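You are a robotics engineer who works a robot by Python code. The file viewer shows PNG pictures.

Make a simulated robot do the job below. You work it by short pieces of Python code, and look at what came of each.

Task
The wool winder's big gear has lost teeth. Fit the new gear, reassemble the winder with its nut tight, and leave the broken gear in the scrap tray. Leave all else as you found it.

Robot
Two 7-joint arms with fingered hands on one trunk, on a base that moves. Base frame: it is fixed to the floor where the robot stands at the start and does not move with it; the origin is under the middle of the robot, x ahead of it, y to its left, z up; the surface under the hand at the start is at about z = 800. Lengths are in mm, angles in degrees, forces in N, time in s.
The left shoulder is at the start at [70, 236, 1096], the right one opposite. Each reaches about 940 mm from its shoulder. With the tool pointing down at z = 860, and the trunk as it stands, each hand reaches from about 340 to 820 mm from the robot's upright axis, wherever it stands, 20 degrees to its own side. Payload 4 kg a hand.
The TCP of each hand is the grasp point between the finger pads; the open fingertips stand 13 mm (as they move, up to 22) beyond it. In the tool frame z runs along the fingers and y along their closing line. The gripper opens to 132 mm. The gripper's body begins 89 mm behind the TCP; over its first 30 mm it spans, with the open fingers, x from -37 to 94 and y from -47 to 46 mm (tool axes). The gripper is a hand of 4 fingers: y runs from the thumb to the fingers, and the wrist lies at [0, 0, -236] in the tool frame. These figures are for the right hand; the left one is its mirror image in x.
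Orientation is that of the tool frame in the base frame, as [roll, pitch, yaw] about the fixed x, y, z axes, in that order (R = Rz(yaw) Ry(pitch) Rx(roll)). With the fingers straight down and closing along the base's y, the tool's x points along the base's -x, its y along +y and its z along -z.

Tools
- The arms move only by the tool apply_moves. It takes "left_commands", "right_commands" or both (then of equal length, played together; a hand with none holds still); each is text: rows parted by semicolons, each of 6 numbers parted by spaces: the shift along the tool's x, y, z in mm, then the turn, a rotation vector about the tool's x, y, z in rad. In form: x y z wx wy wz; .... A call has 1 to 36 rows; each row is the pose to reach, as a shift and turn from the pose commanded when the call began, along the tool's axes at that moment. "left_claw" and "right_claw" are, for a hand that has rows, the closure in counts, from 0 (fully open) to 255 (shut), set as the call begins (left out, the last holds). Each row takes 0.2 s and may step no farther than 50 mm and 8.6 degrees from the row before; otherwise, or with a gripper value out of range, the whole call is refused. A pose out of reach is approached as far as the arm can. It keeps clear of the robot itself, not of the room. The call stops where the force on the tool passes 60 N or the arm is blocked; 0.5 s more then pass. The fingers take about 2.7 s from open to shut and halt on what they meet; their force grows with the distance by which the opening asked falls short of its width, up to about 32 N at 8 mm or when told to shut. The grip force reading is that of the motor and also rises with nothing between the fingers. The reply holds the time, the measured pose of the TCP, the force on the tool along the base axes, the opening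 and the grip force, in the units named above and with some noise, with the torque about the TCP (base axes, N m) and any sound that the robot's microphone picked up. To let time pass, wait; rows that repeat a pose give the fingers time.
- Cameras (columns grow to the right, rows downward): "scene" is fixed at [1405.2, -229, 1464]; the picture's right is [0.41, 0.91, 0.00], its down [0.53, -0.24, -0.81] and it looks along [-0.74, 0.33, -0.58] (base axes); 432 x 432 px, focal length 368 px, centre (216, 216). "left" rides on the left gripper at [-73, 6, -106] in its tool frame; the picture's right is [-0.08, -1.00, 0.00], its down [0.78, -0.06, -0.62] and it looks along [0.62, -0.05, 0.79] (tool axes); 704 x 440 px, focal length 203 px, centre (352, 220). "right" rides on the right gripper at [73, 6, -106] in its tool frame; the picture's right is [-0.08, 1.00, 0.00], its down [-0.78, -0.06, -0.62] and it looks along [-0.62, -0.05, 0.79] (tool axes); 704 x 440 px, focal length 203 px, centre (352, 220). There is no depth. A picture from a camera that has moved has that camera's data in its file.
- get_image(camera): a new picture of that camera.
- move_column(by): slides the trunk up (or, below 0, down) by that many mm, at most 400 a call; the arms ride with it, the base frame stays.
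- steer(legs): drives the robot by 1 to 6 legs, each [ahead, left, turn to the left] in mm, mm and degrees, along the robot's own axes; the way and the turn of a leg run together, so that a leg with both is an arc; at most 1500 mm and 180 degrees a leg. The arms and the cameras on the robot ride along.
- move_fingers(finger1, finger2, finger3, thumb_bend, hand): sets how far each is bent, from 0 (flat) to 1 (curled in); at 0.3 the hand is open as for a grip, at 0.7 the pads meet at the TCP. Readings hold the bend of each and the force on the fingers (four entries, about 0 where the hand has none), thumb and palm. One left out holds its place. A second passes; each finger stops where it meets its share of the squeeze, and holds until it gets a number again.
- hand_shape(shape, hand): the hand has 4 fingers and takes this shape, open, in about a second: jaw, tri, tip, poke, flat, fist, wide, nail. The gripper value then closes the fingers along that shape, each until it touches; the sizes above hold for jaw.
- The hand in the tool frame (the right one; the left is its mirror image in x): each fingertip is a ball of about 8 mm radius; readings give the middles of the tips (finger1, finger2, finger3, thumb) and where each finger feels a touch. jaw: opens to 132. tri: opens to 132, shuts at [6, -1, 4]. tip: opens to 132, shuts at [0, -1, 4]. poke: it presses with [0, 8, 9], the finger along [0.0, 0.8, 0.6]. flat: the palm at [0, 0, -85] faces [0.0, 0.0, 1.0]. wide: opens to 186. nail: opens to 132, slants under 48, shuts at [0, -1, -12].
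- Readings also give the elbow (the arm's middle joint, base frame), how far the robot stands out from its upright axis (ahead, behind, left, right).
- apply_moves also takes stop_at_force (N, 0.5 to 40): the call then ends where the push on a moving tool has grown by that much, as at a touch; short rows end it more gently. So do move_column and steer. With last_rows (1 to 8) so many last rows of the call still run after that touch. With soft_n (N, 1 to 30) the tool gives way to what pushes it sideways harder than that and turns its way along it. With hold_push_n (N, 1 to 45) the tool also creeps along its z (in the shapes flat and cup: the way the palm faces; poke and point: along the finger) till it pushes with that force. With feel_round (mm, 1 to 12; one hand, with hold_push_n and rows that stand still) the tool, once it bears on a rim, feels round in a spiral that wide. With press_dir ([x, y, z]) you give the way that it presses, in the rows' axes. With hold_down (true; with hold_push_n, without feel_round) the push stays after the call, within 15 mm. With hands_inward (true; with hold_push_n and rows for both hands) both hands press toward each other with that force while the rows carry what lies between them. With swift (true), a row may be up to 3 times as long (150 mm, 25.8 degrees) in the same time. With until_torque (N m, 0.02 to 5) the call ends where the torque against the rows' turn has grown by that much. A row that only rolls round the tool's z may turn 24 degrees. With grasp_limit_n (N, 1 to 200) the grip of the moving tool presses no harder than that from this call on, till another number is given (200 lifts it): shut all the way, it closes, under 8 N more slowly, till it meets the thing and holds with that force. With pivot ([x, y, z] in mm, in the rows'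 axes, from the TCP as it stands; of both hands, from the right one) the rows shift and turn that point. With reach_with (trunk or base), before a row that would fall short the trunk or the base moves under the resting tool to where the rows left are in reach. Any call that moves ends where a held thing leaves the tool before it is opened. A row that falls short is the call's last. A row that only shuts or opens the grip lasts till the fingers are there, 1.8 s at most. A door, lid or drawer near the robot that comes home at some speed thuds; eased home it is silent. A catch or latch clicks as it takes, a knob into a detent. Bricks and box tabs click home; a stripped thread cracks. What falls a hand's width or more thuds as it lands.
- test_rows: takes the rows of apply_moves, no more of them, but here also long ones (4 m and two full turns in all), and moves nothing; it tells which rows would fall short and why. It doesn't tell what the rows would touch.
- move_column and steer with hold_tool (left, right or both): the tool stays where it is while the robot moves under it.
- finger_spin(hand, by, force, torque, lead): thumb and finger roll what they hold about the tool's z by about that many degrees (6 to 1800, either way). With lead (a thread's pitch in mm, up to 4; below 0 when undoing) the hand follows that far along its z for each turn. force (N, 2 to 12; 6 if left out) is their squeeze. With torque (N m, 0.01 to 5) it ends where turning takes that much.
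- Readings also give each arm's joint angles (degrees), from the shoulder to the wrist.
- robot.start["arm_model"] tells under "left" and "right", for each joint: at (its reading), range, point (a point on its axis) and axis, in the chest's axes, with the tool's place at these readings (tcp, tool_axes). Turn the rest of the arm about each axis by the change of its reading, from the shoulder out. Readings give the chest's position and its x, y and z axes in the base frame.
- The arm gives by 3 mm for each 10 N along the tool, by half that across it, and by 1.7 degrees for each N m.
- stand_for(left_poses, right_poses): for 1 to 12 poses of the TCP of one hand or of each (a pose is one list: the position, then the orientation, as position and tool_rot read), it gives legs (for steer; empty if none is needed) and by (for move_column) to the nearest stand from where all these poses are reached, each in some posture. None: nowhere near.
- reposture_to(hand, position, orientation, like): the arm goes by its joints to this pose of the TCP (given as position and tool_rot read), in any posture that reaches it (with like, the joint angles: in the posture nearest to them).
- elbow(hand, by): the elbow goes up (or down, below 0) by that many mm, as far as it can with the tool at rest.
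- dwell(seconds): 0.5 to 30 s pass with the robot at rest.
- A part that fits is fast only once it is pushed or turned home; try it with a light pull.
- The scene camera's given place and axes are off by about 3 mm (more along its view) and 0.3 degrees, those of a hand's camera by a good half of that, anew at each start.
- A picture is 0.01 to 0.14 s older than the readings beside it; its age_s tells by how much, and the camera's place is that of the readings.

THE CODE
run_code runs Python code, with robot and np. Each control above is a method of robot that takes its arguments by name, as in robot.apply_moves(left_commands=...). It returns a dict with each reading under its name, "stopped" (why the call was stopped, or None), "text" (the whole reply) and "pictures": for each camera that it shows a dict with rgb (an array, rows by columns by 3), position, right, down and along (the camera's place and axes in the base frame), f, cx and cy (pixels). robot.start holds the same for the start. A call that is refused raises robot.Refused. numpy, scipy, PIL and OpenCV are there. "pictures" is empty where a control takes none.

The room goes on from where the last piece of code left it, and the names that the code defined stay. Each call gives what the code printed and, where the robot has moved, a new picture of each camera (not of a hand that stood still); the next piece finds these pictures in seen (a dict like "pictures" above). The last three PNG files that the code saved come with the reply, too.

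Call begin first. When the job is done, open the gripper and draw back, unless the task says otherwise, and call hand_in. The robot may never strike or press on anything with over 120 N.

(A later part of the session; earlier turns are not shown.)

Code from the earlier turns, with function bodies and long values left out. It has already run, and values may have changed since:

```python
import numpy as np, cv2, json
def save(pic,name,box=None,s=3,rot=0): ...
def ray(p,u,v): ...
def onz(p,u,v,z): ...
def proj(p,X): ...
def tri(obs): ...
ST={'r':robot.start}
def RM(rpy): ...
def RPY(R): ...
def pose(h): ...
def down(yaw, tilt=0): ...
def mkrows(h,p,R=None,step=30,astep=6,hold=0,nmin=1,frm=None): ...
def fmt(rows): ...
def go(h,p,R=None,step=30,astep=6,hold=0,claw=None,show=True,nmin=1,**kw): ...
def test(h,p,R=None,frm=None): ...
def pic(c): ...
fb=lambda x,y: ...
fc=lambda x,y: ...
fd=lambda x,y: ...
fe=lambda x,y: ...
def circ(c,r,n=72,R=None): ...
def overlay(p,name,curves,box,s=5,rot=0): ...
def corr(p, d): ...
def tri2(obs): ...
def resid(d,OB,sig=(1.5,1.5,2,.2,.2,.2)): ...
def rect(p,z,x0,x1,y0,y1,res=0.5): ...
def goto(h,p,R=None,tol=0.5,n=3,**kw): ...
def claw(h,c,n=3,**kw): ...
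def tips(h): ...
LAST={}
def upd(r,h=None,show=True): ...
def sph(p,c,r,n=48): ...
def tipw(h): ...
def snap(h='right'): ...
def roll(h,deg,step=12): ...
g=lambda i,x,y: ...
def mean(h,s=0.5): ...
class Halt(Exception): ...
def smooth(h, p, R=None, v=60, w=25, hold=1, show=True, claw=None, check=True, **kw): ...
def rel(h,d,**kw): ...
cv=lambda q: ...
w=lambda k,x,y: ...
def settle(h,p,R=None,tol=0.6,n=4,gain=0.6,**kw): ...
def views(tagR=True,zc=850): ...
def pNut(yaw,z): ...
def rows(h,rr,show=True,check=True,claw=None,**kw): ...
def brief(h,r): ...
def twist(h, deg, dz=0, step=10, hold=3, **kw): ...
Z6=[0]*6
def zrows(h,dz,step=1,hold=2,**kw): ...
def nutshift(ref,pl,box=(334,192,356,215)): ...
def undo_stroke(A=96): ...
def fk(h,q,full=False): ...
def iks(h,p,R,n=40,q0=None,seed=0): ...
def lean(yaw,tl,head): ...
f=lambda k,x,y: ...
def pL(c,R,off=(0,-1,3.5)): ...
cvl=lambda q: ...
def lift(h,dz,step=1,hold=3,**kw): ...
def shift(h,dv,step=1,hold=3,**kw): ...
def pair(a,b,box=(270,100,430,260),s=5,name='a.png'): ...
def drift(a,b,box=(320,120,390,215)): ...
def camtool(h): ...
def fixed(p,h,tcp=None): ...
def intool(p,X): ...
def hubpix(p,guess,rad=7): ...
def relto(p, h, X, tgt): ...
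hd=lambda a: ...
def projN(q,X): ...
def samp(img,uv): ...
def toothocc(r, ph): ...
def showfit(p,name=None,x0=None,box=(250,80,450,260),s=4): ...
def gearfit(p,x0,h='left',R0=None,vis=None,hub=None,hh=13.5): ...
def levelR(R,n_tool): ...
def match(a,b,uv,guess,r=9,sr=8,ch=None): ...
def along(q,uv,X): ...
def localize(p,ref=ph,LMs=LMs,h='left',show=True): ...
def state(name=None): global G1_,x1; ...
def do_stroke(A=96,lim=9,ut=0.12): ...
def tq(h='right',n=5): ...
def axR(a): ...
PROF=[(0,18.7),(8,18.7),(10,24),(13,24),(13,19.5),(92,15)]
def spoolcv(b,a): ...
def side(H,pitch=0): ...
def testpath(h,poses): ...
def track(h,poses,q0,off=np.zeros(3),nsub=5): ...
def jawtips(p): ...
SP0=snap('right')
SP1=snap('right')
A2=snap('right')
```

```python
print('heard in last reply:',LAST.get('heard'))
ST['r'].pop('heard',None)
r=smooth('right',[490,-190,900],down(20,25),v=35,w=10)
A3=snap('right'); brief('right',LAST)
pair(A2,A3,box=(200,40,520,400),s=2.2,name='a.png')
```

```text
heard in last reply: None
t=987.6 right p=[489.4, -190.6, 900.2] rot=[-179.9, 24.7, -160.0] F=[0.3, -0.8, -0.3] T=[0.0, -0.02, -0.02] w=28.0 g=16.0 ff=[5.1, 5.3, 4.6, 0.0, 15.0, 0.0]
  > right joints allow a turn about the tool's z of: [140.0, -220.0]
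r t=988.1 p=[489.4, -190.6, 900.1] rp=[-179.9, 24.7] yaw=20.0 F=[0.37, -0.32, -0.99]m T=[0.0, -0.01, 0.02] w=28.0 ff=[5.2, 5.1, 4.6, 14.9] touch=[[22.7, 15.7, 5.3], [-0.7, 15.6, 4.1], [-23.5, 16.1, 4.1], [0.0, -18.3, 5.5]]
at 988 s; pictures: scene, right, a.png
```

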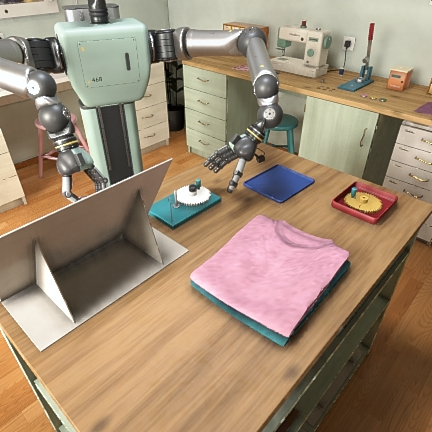

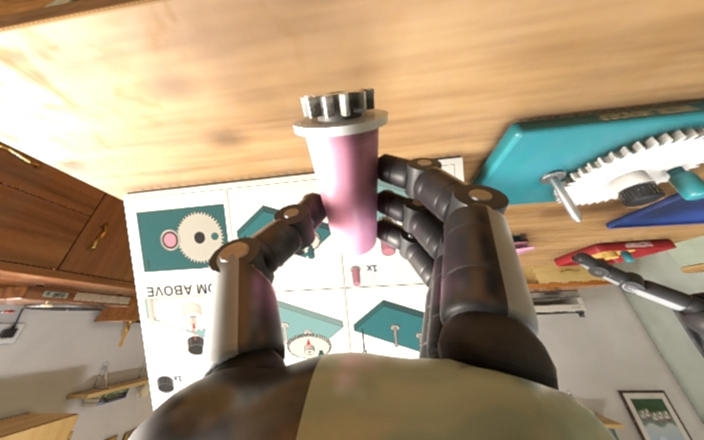

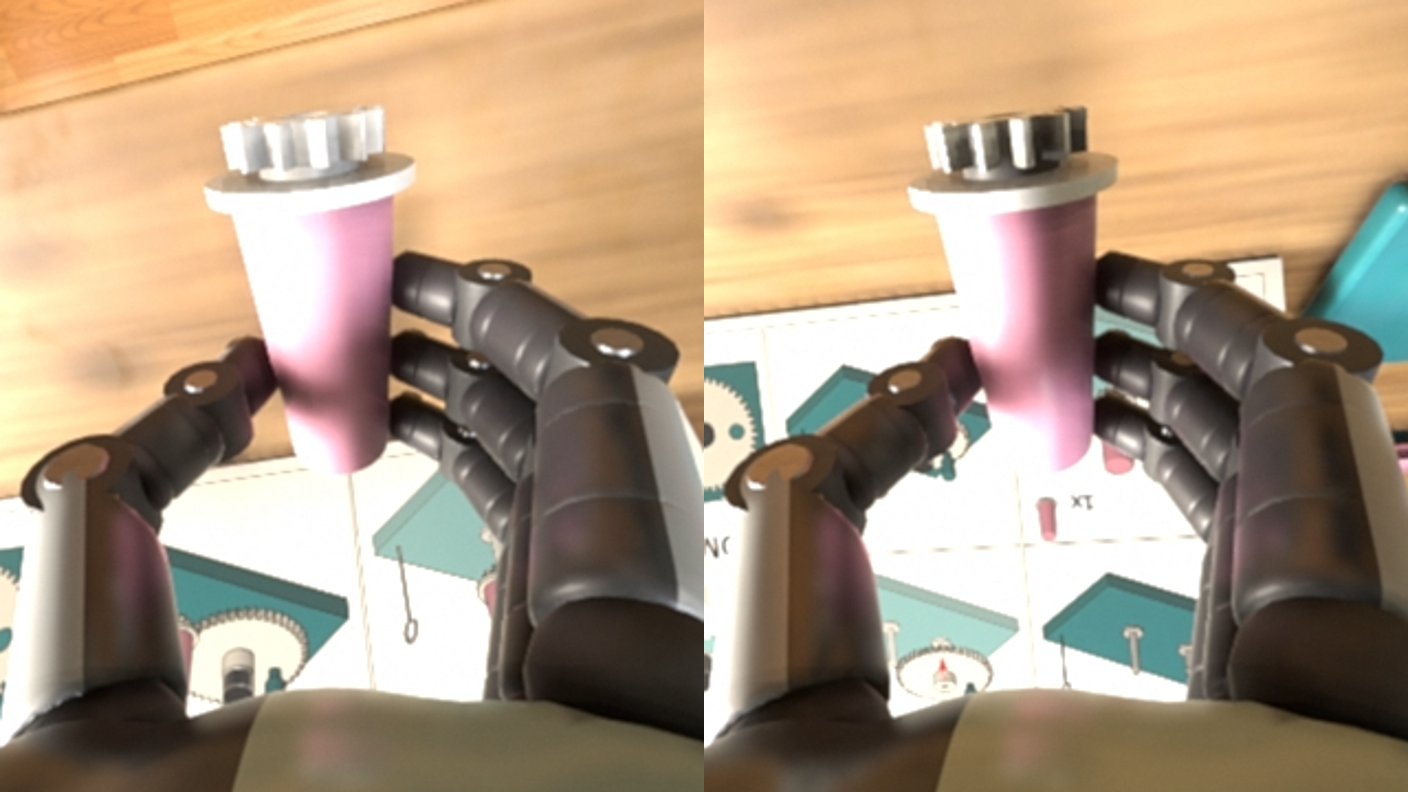

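```python
r=smooth('right',[480,-160,915],down(25,55),v=35,w=10)
A4=snap('right'); brief('right',LAST)
assert LAST['right_gripper_width']>26.5
r=smooth('right',[470,-130,925],down(30,90),v=35,w=10)
A5=snap('right'); brief('right',LAST)
pair(A2,A5,box=(200,40,520,400),s=2.2,name='a.png')
```

```text
t=994.0 right p=[479.3, -159.2, 915.1] rot=[179.8, 55.3, -154.9] F=[0.0, 0.7, -0.3] T=[0.03, 0.04, 0.0] w=28.0 g=16.5 ff=[5.2, 5.2, 4.6, 0.1, 14.8, 0.1]
  > right joints allow a turn about the tool's z of: [160.0, -200.0]
r t=994.5 p=[479.4, -159.1, 915.1] rp=[179.8, 55.3] yaw=25.1 F=[0.25, -0.08, -0.35]m T=[-0.02, -0.04, 0.01] w=28.0 ff=[5.2, 5.2, 4.6, 14.7] touch=[[23.2, 15.7, 5.1], [-0.3, 15.7, 3.8], [-22.9, 16.2, 3.8], [0.3, -18.1, 4.6]]  
t=1000.4 right p=[471.8, -130.0, 925.3] rot=[-176.2, 89.7, -146.5] F=[-0.8, -1.1, -0.6] T=[-0.01, -0.02, -0.01] w=27.9 g=16.2 ff=[5.3, 5.0, 4.5, 0.0, 14.8, 0.1]
  > right joints allow a turn about the tool's z of: [210.0, -140.0]
r t=1000.9 p=[471.8, -129.9, 925.4] rp=[-175.6, 89.7] yaw=34.0 F=[-0.05, -0.15, -0.48]m T=[-0.01, 0.01, -0.02] w=27.9 ff=[5.3, 5.1, 4.6, 14.7] touch=[[22.4, 16.1, 4.6], [-0.1, 16.2, 3.6], [-22.3, 16.0, 3.8], [0.5, -17.4, 4.7]]
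at 1001 s; pictures: scene, right, a.png
```

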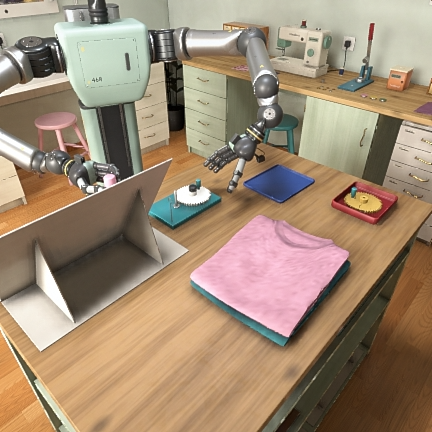

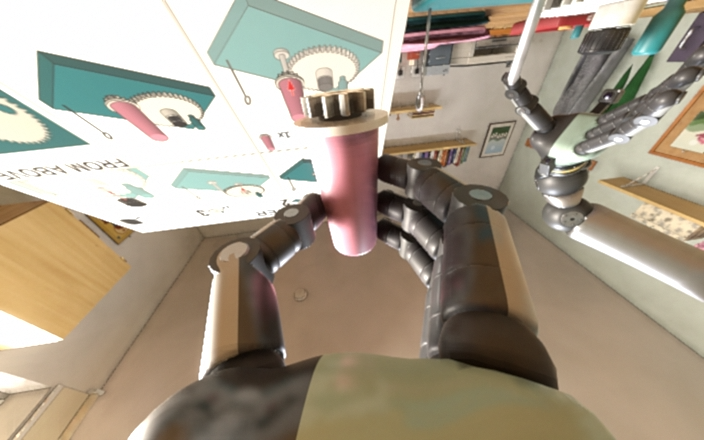

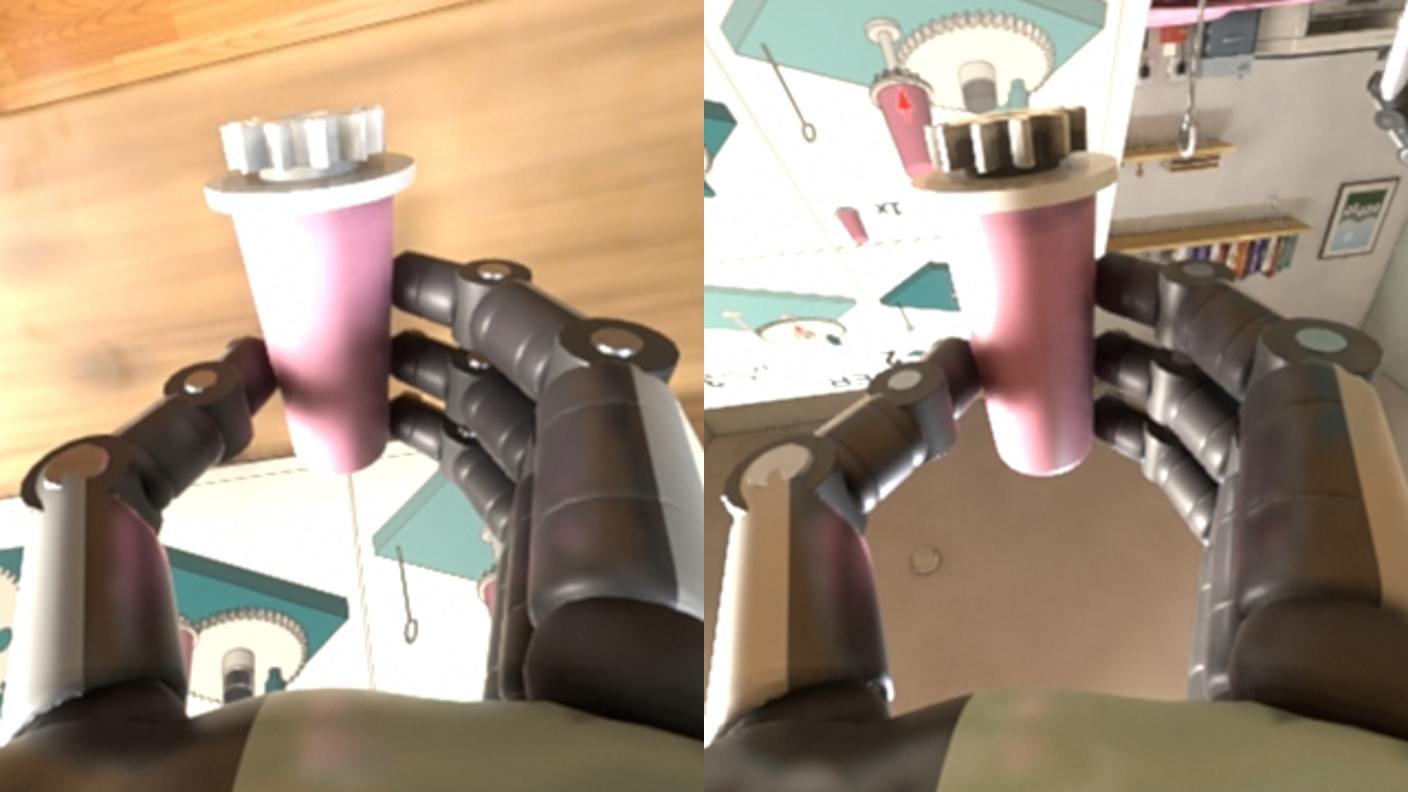

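```python
RU=down(30,90)
r=smooth('right',[440,-20,950],RU,v=35,w=10)
A6=snap('right'); brief('right',LAST)
assert LAST['right_gripper_width']>26.5
r=smooth('right',[485,44,952],RU,v=35,w=10)
A7=snap('right'); brief('right',LAST)
L7=snap('left')
pair(A5,A7,box=(200,0,520,360),s=2.2,name='a.png')
save(L7,'b.png',box=(230,60,470,300),s=4,rot=180)
```

```text
t=1006.6 right p=[439.5, -21.5, 949.8] rot=[-30.5, 89.7, -0.2] F=[-0.2, -1.6, -1.0] T=[0.01, -0.03, 0.0] w=27.9 g=15.7 ff=[5.2, 5.1, 4.5, 0.1, 14.8, 0.0]
  > right joints allow a turn about the tool's z of: [220.0, -130.0]
r t=1007.1 p=[439.5, -21.5, 949.9] rp=[-30.0, 89.7] yaw=180.1 F=[-0.09, 0.0, -0.54]m T=[-0.04, 0.04, -0.02] w=27.9 ff=[5.2, 5.1, 4.4, 14.7] touch=[[23.6, 16.0, 5.9], [0.0, 16.4, 3.8], [-22.4, 15.4, 3.7], [0.2, -17.7, 4.9]]  
t=1011.0 right p=[484.2, 45.6, 952.9] rot=[104.2, 89.8, 134.4] F=[-0.3, 1.4, 0.2] T=[0.0, 0.01, -0.01] w=27.9 g=15.9 ff=[5.2, 5.1, 4.4, 0.0, 14.7, 0.1]
  > right joints allow a turn about the tool's z of: [260.0, -150.0]
r t=1011.5 p=[484.2, 45.7, 952.7] rp=[110.8, 89.8] yaw=320.9 F=[0.46, 0.18, -0.31]m T=[-0.01, 0.0, 0.01] w=27.9 ff=[5.2, 5.1, 4.5, 14.7] touch=[[23.3, 15.8, 4.5], [0.1, 15.5, 3.9], [-23.6, 15.1, 4.4], [0.7, -18.0, 5.5]]
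at 1012 s; pictures: scene, right, a.png, b.png
```

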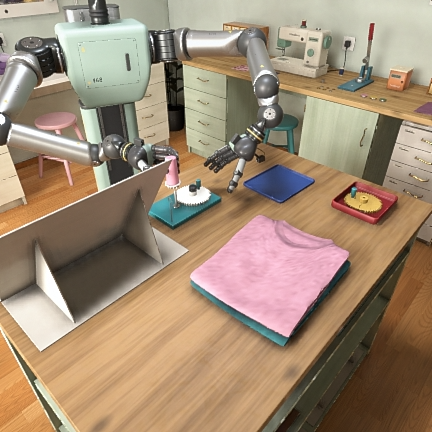

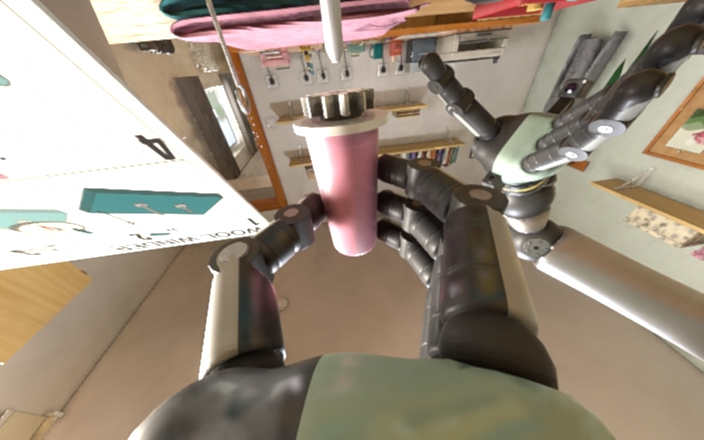

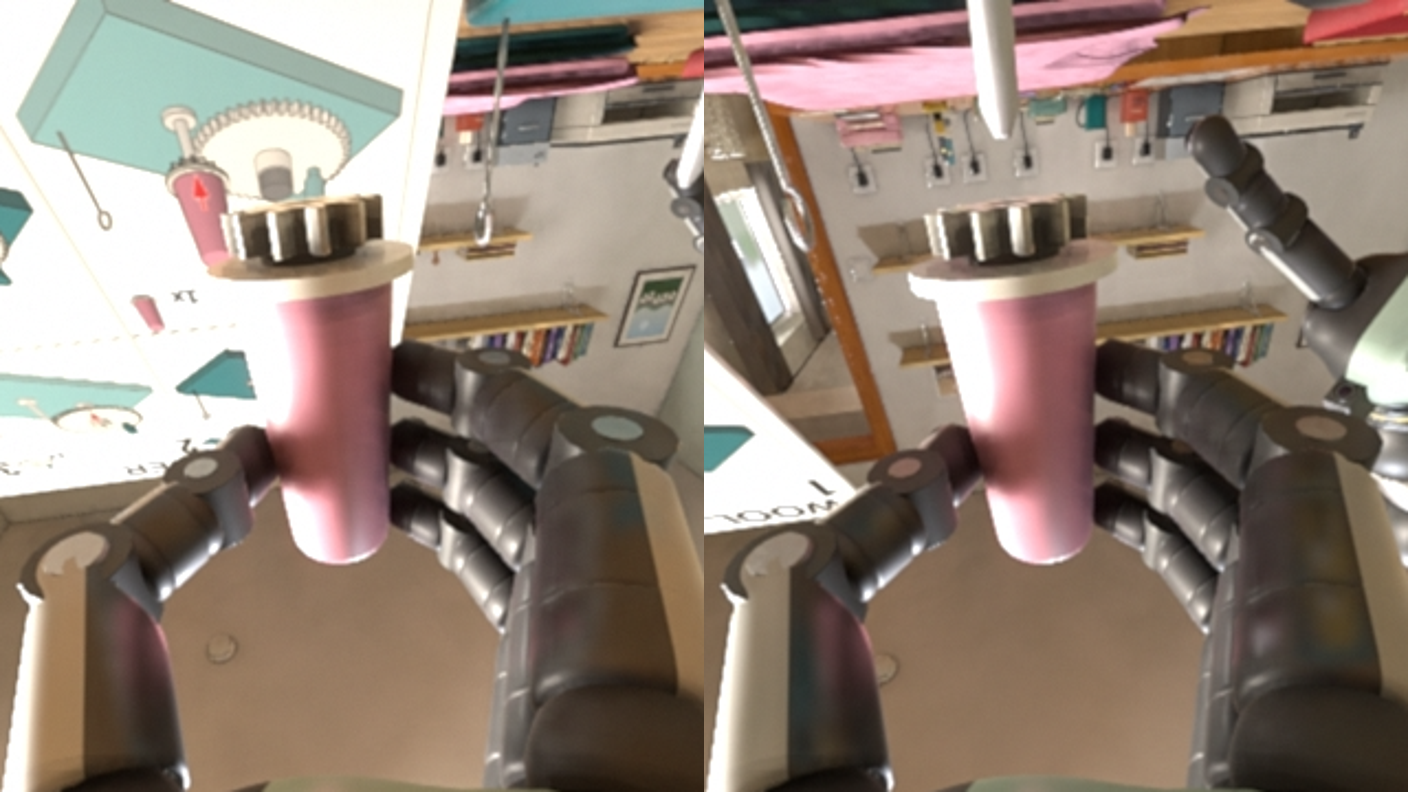

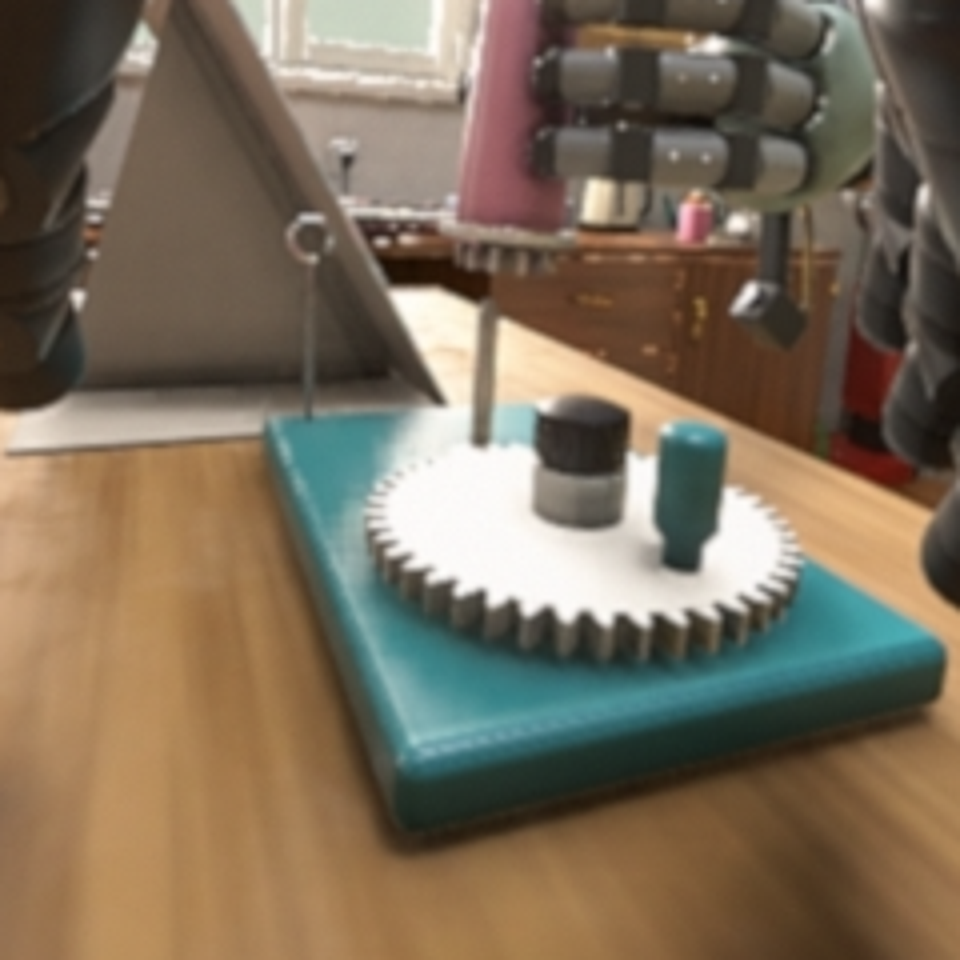

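```python
print(PROF)
save(A7,'a.png',box=(280,10,410,160),s=7)
save(L7,'b.png',box=(310,175,380,265),s=12,rot=180)
print({k:(np.round(L7[k],3) if k!='rgb' and not isinstance(L7[k],tuple) else '') for k in ('position','right','down','along')})
print({k:(np.round(A7[k],3) if k!='rgb' and not isinstance(A7[k],tuple) else '') for k in ('position','right','down','along')})
```

```text
[(0, 18.7), (8, 18.7), (10, 24), (13, 24), (13, 19.5), (92, 15)]
{'position': array([495.9, 326.8, 920.1]), 'right': array([ 1.  ,  0.02, -0.05]), 'down': array([ 0.06, -0.17,  0.98]), 'along': array([ 0.01, -0.98, -0.17])}
{'position': array([389.4,  -2.1, 881. ]), 'right': array([-0.5 ,  0.86,  0.08]), 'down': array([-0.5 , -0.36,  0.79]), 'along': array([0.71, 0.35, 0.61])}
at 1012 s; pictures: a.png, b.png
```

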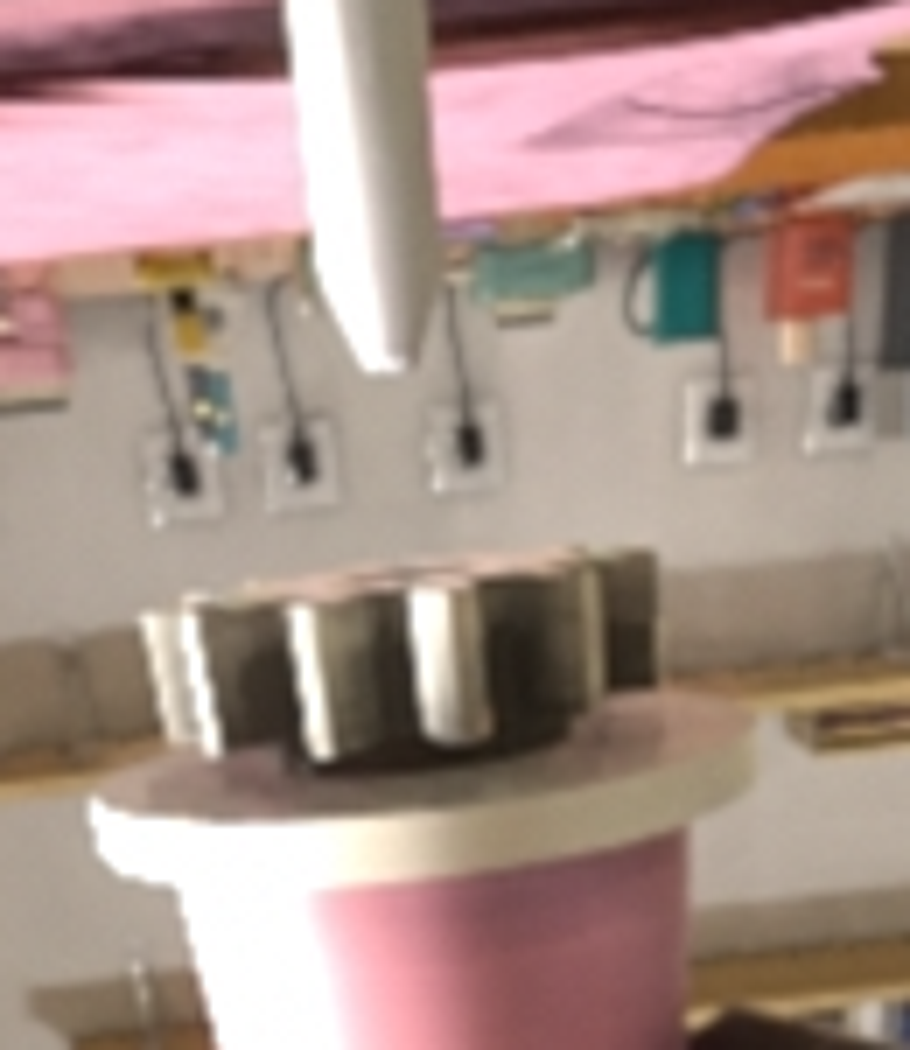

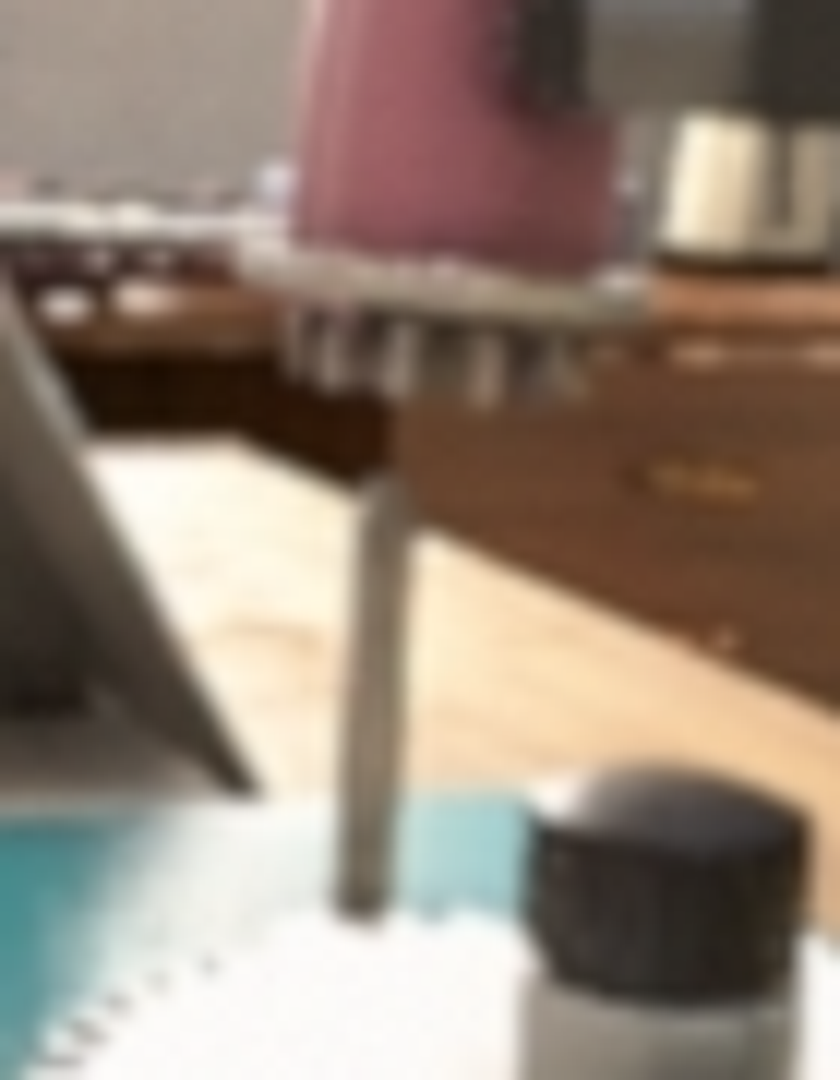

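```python
for nm,(a,l) in dict(raw=(A7,L7),fixed=(fixed(A7,'right'),fixed(L7,'left'))).items():
    P,e=tri([(a,335.4,62.6),(l,347.8,225.6)]); B,e2=tri([(a,337.6,92.4),(l,343.7,232.3)]); F,e3=tri([(a,340.5,118.9),(l,342.8,241.1)])
    print(nm,'tip',P.round(1),e,'bottom',B.round(1),e2,'flange',F.round(1),e3,'shift',(P-B).round(1), 'in tool',(pose('right')[1].T@(B-pose('right')[0])).round(1))
a=fixed(A7,'right'); p,R=pose('right')
b=p+R@np.array([61,-0.5,4.5])
overlay(a,'a.png',spoolcv(b,-R[:,0]),(270,40,420,280),s=4)
```

```text
raw tip [493.8  49.8 880.2] [array([ 0. , -0.8]), array([0. , 0.2])] bottom [488.5  46.7 890.3] [array([-0.1, -2.9]), array([-0.1,  0.8])] flange [488.   46.4 901.9] [array([-0.2, -1.3]), array([-0.1,  0.4])] shift [  5.3   3.  -10.1] in tool [62.4 -1.3  4.4]
fixed tip [496.3  50.1 879.8] [array([-0. ,  1.3]), array([-0. , -0.4])] bottom [491.1  47.2 890. ] [array([-0.1, -1.3]), array([-0. ,  0.4])] flange [490.6  46.9 901.8] [array([-0. , -0.3]), array([-0. ,  0.1])] shift [  5.1   2.9 -10.2] in tool [62.7 -2.2  6.8]
at 1012 s; pictures: a.png
```

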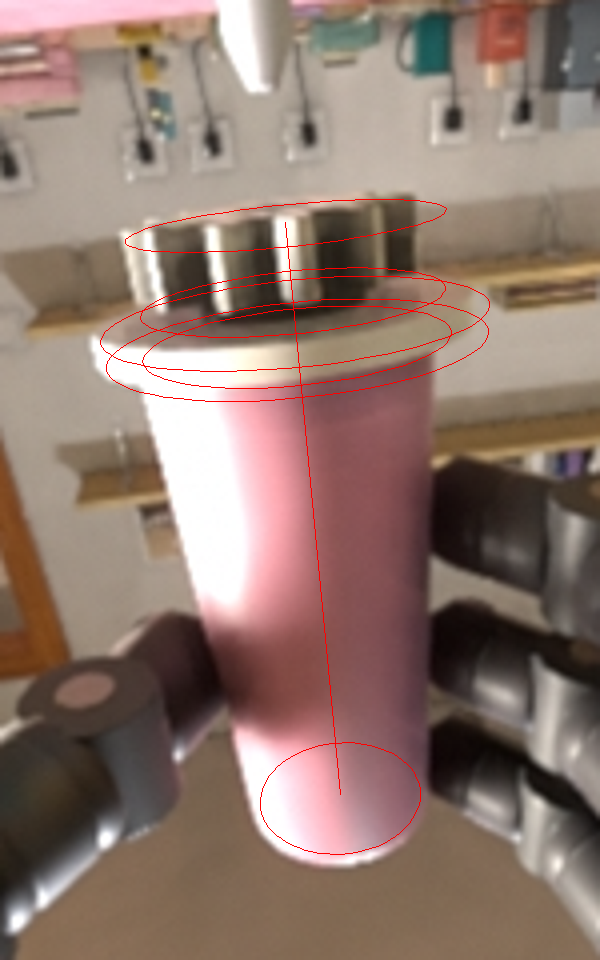

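```python
r=shift('right',[5.2,3.0,-6.5],step=1,hold=3,stop_at_force=3)
A8=snap('right'); L8=snap('left')
save(A8,'a.png',box=(280,10,410,160),s=7)
save(L8,'b.png',box=(310,175,380,265),s=12,rot=180)
l=fixed(L8,'left')
overlay(l,'c.png',spoolcv(np.array([496.3,50.1,883.5]),np.array([0,0,1.]))+[[np.array([496.3,50.1,830]),np.array([496.3,50.1,880])]],(300,180,400,320),s=7,rot=180)
```

```text
r t=1014.6 p=[488.5, 47.5, 945.7] rp=[112.0, 89.7] yaw=322.2 F=[0.01, 0.12, -0.5]m T=[0.0, -0.03, 0.02] w=27.9 ff=[5.3, 5.2, 4.4, 14.6] touch=[[23.0, 16.0, 4.7], [-0.4, 16.7, 4.5], [-22.8, 16.4, 4.5], [0.1, -17.7, 4.9]]
at 1016 s; pictures: scene, right, a.png, b.png, c.png
```

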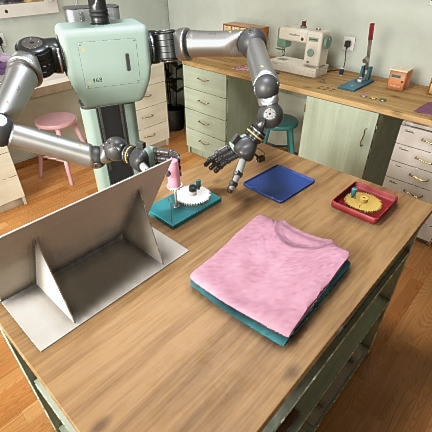

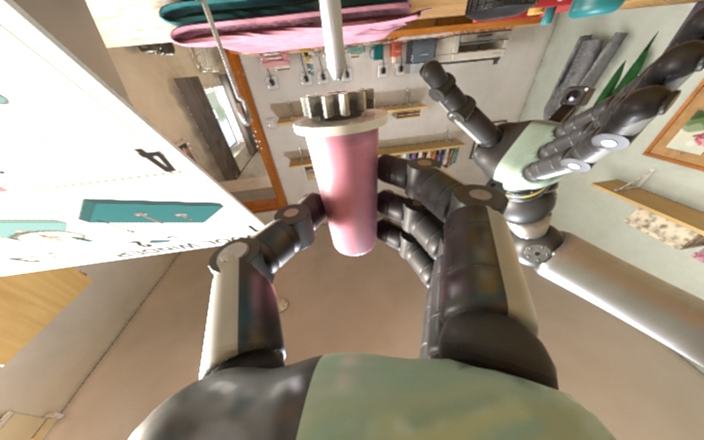

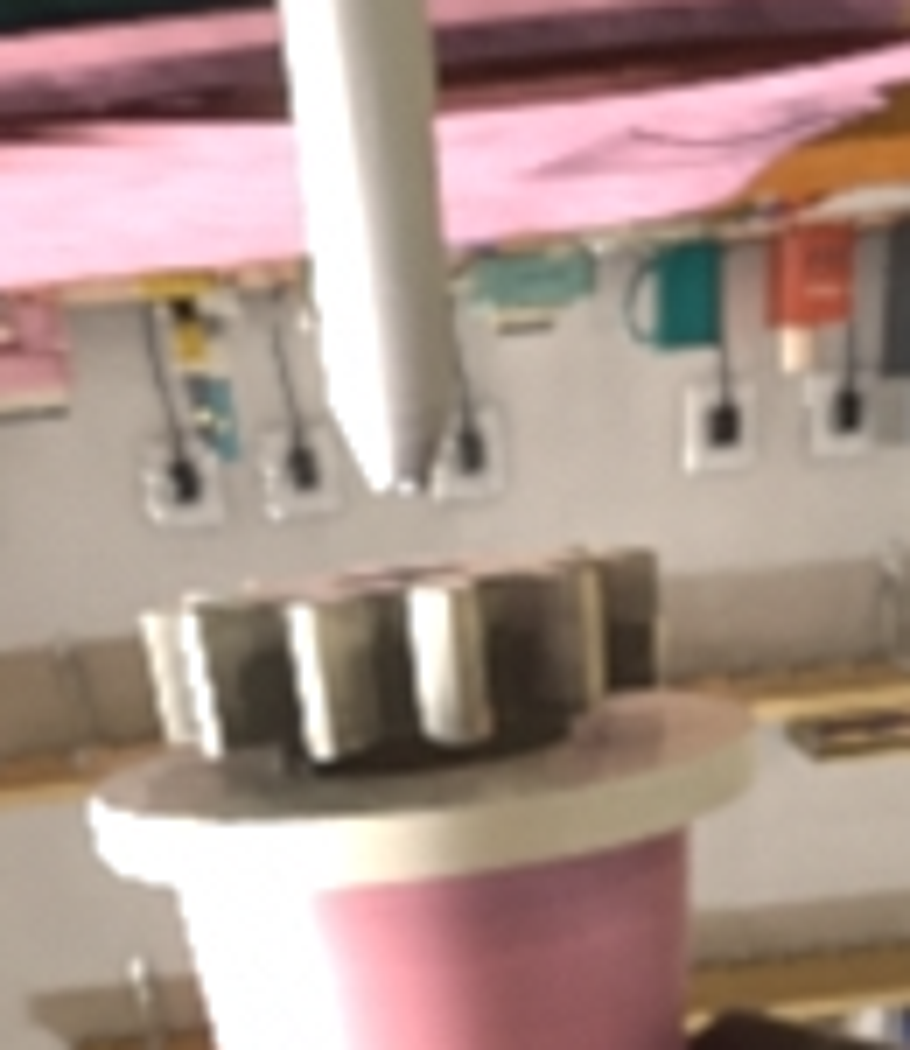

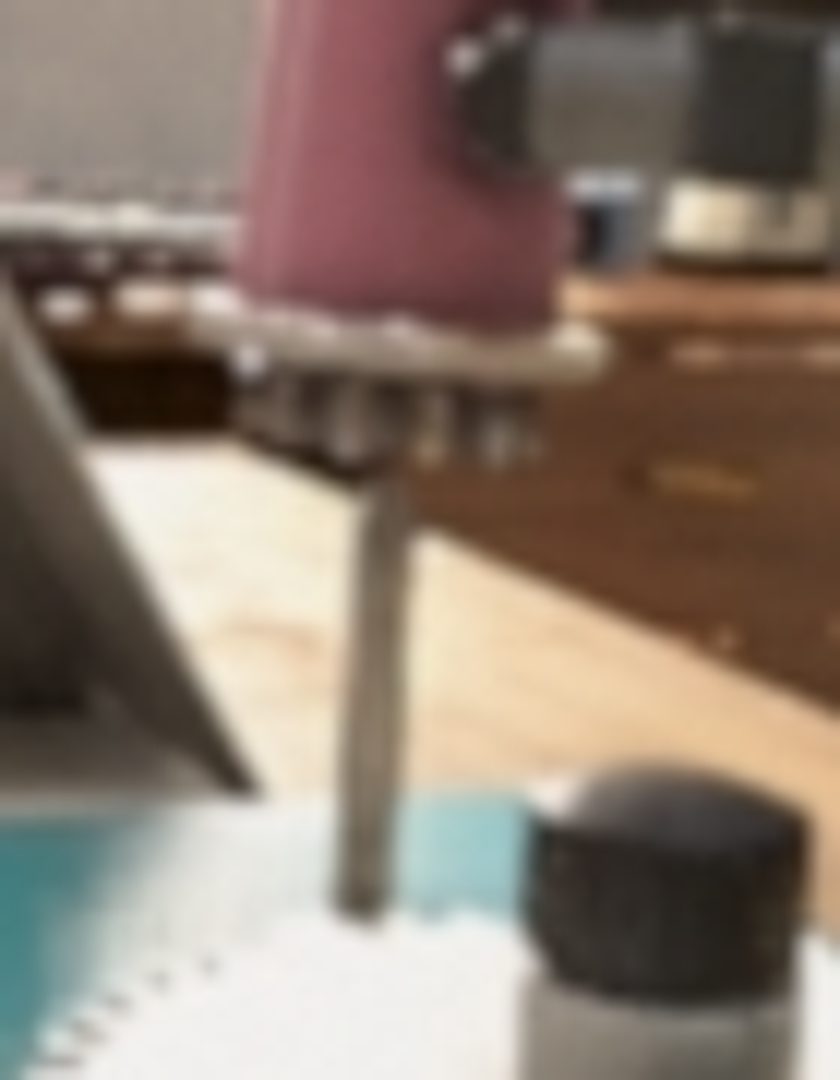

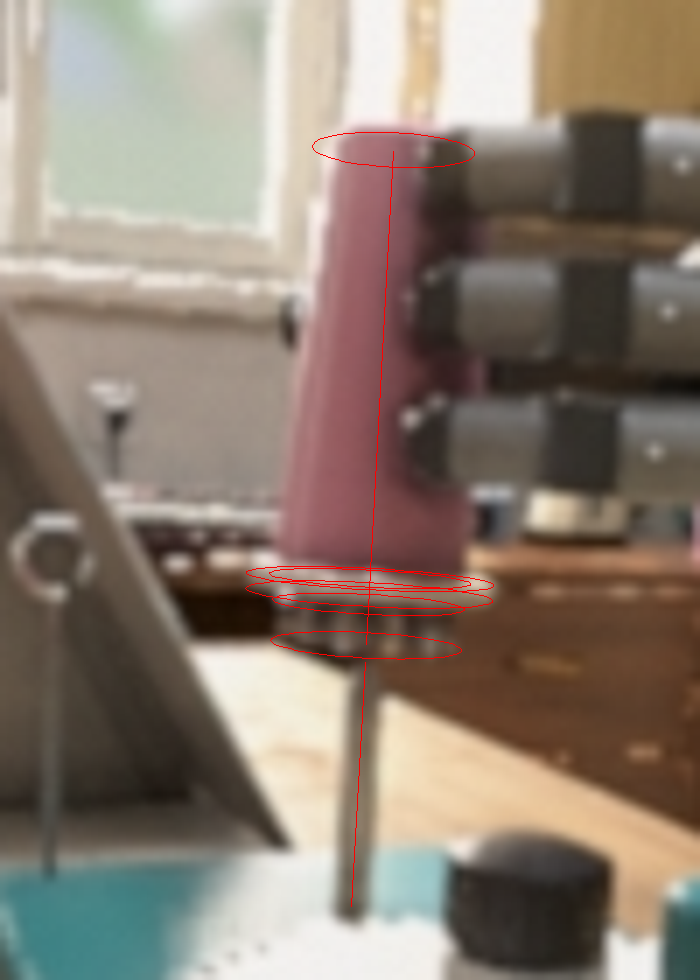

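```python
p,R=pose('right')
lean=(3.4*R[:,2]-1.0*R[:,1])/92
w=np.cross([0,0,1.],lean); wt=R.T@w
piv=[62.5,-1.5,6]
d=R.T@np.array([0.3,0.2,0])
rr=[np.r_[d*k/5,wt*k/5] for k in range(1,6)]; rr+=[rr[-1]]*3
r=rows('right',rr,pivot=piv,stop_at_force=3)
A9=snap('right'); L9=snap('left')
save(A9,'a.png',box=(280,10,410,160),s=7)
l=fixed(L9,'left')
overlay(l,'c.png',spoolcv(np.array([496.3,50.1,883.5]),np.array([0,0,1.]))+[[np.array([496.3,50.1,830]),np.array([496.3,50.1,880])]],(300,180,400,320),s=7,rot=180)
a=fixed(A9,'right')
overlay(a,'b.png',spoolcv(np.array([496.3,50.1,883.5]),np.array([0,0,1.]))+[[np.array([496.3,50.1,830]),np.array([496.3,50.1,880])]],(270,0,420,280),s=3.5)
```

```text
r t=1017.5 p=[491.7, 49.9, 945.3] rp=[157.3, 87.8] yaw=7.5 F=[0.2, -0.42, -0.8]m T=[0.0, 0.03, -0.02] w=27.9 ff=[5.2, 5.0, 4.4, 14.6] touch=[[23.7, 16.4, 4.5], [0.0, 16.2, 4.0], [-23.0, 15.9, 4.4], [-0.2, -18.4, 5.1]]
at 1018 s; pictures: scene, right, a.png, c.png, b.png
```

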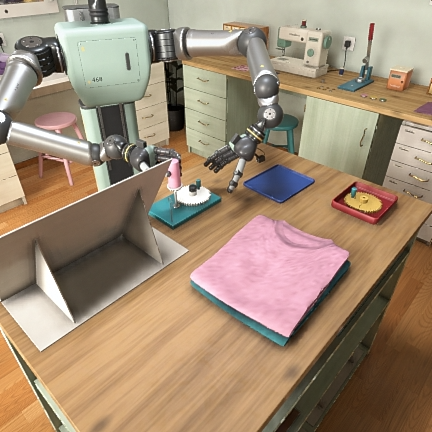

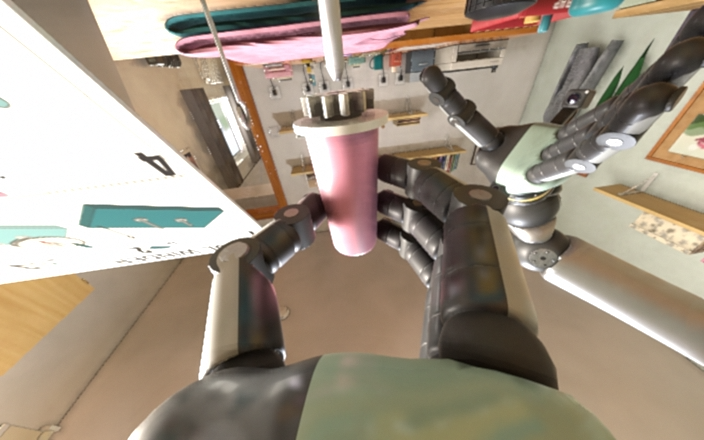

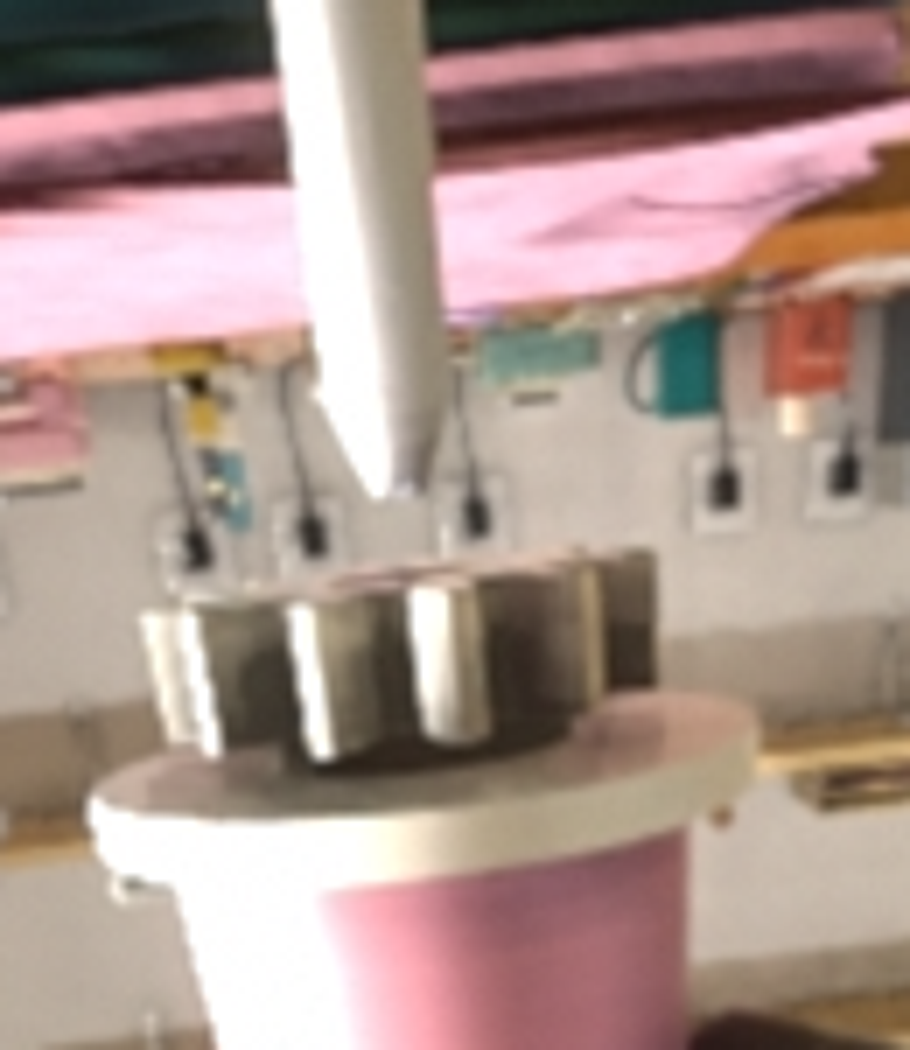

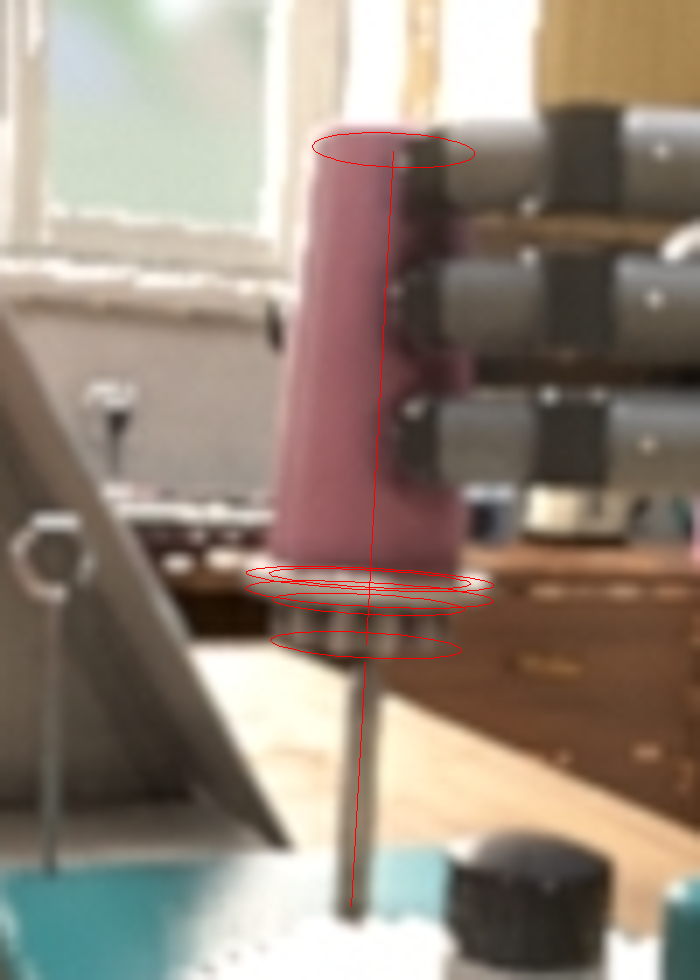

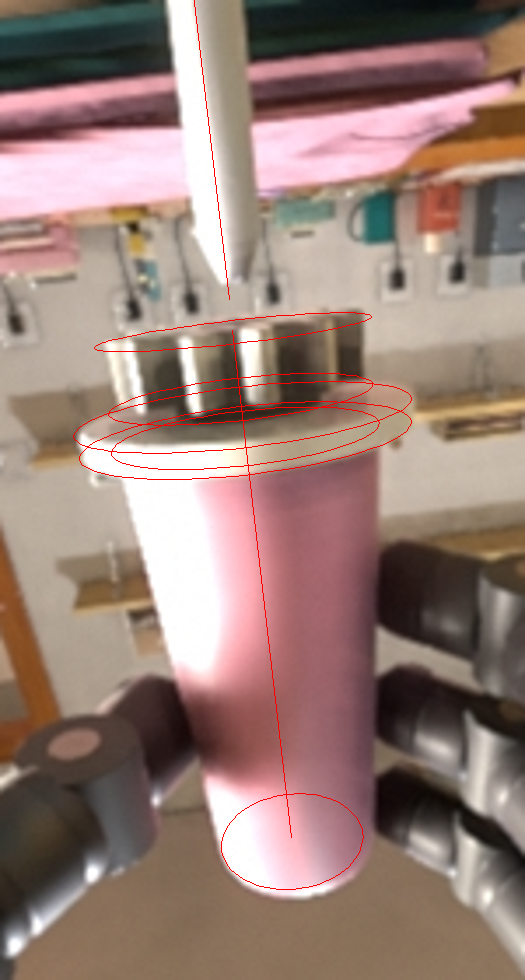

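```python
r=lift('right',-18,step=1,hold=3,stop_at_force=3,check=False)
A10=snap('right'); L10=snap('left'); 
save(L10,'b.png',box=(280,140,420,320),s=5,rot=180)
```

```text
r t=1022.8 p=[491.4, 48.9, 927.9] rp=[157.5, 87.7] yaw=7.7 F=[-0.08, -0.26, -0.69]m T=[-0.01, 0.02, 0.03] w=28.0 ff=[5.2, 4.8, 5.0, 14.9] touch=[[23.2, 16.4, 5.4], [0.5, 15.6, 4.0], [-23.0, 16.0, 3.3], [0.0, -17.3, 5.1]]
at 1024 s; pictures: scene, right, b.png
```

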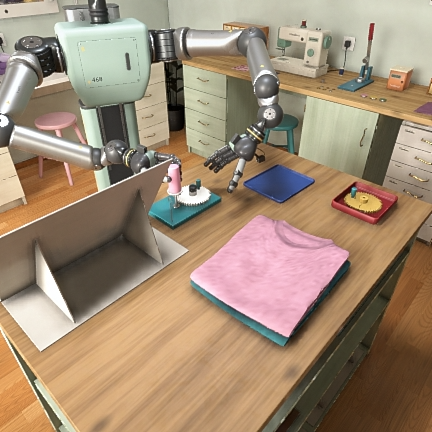

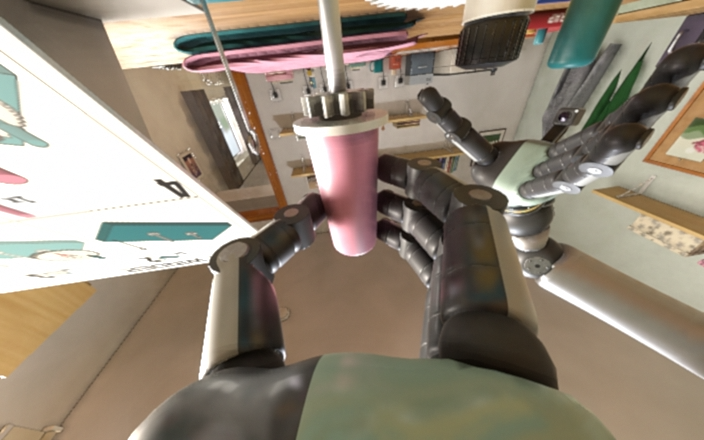

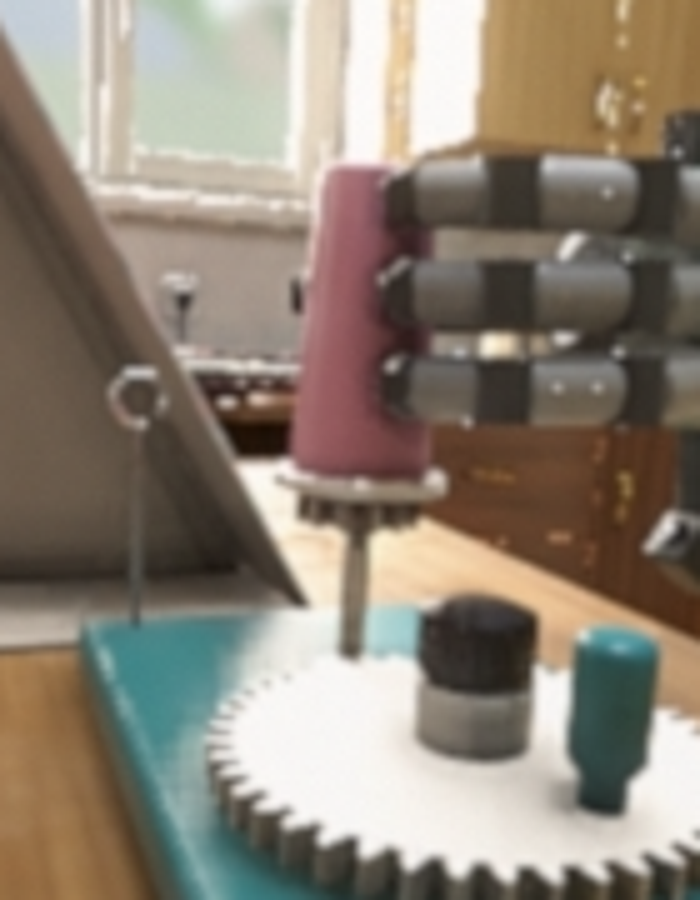

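```python
r=lift('right',-24,step=1,hold=3,stop_at_force=3,check=False)
A11=snap('right'); L11=snap('left'); 
save(L11,'b.png',box=(230,140,420,320),s=5,rot=180)
save(A11,'a.png',box=(270,20,470,160),s=6,rot=180)
```

```text
r t=1029.4 p=[492.3, 49.4, 904.5] rp=[157.1, 87.8] yaw=7.3 F=[-0.87, -0.04, -0.2]m T=[0.0, 0.03, 0.0] w=28.0 ff=[5.8, 4.8, 4.9, 15.0] touch=[[23.0, 15.3, 5.0], [-0.5, 15.6, 3.4], [-23.0, 15.8, 3.9], [0.1, -17.5, 5.4]]
at 1030 s; pictures: scene, right, b.png, a.png
```

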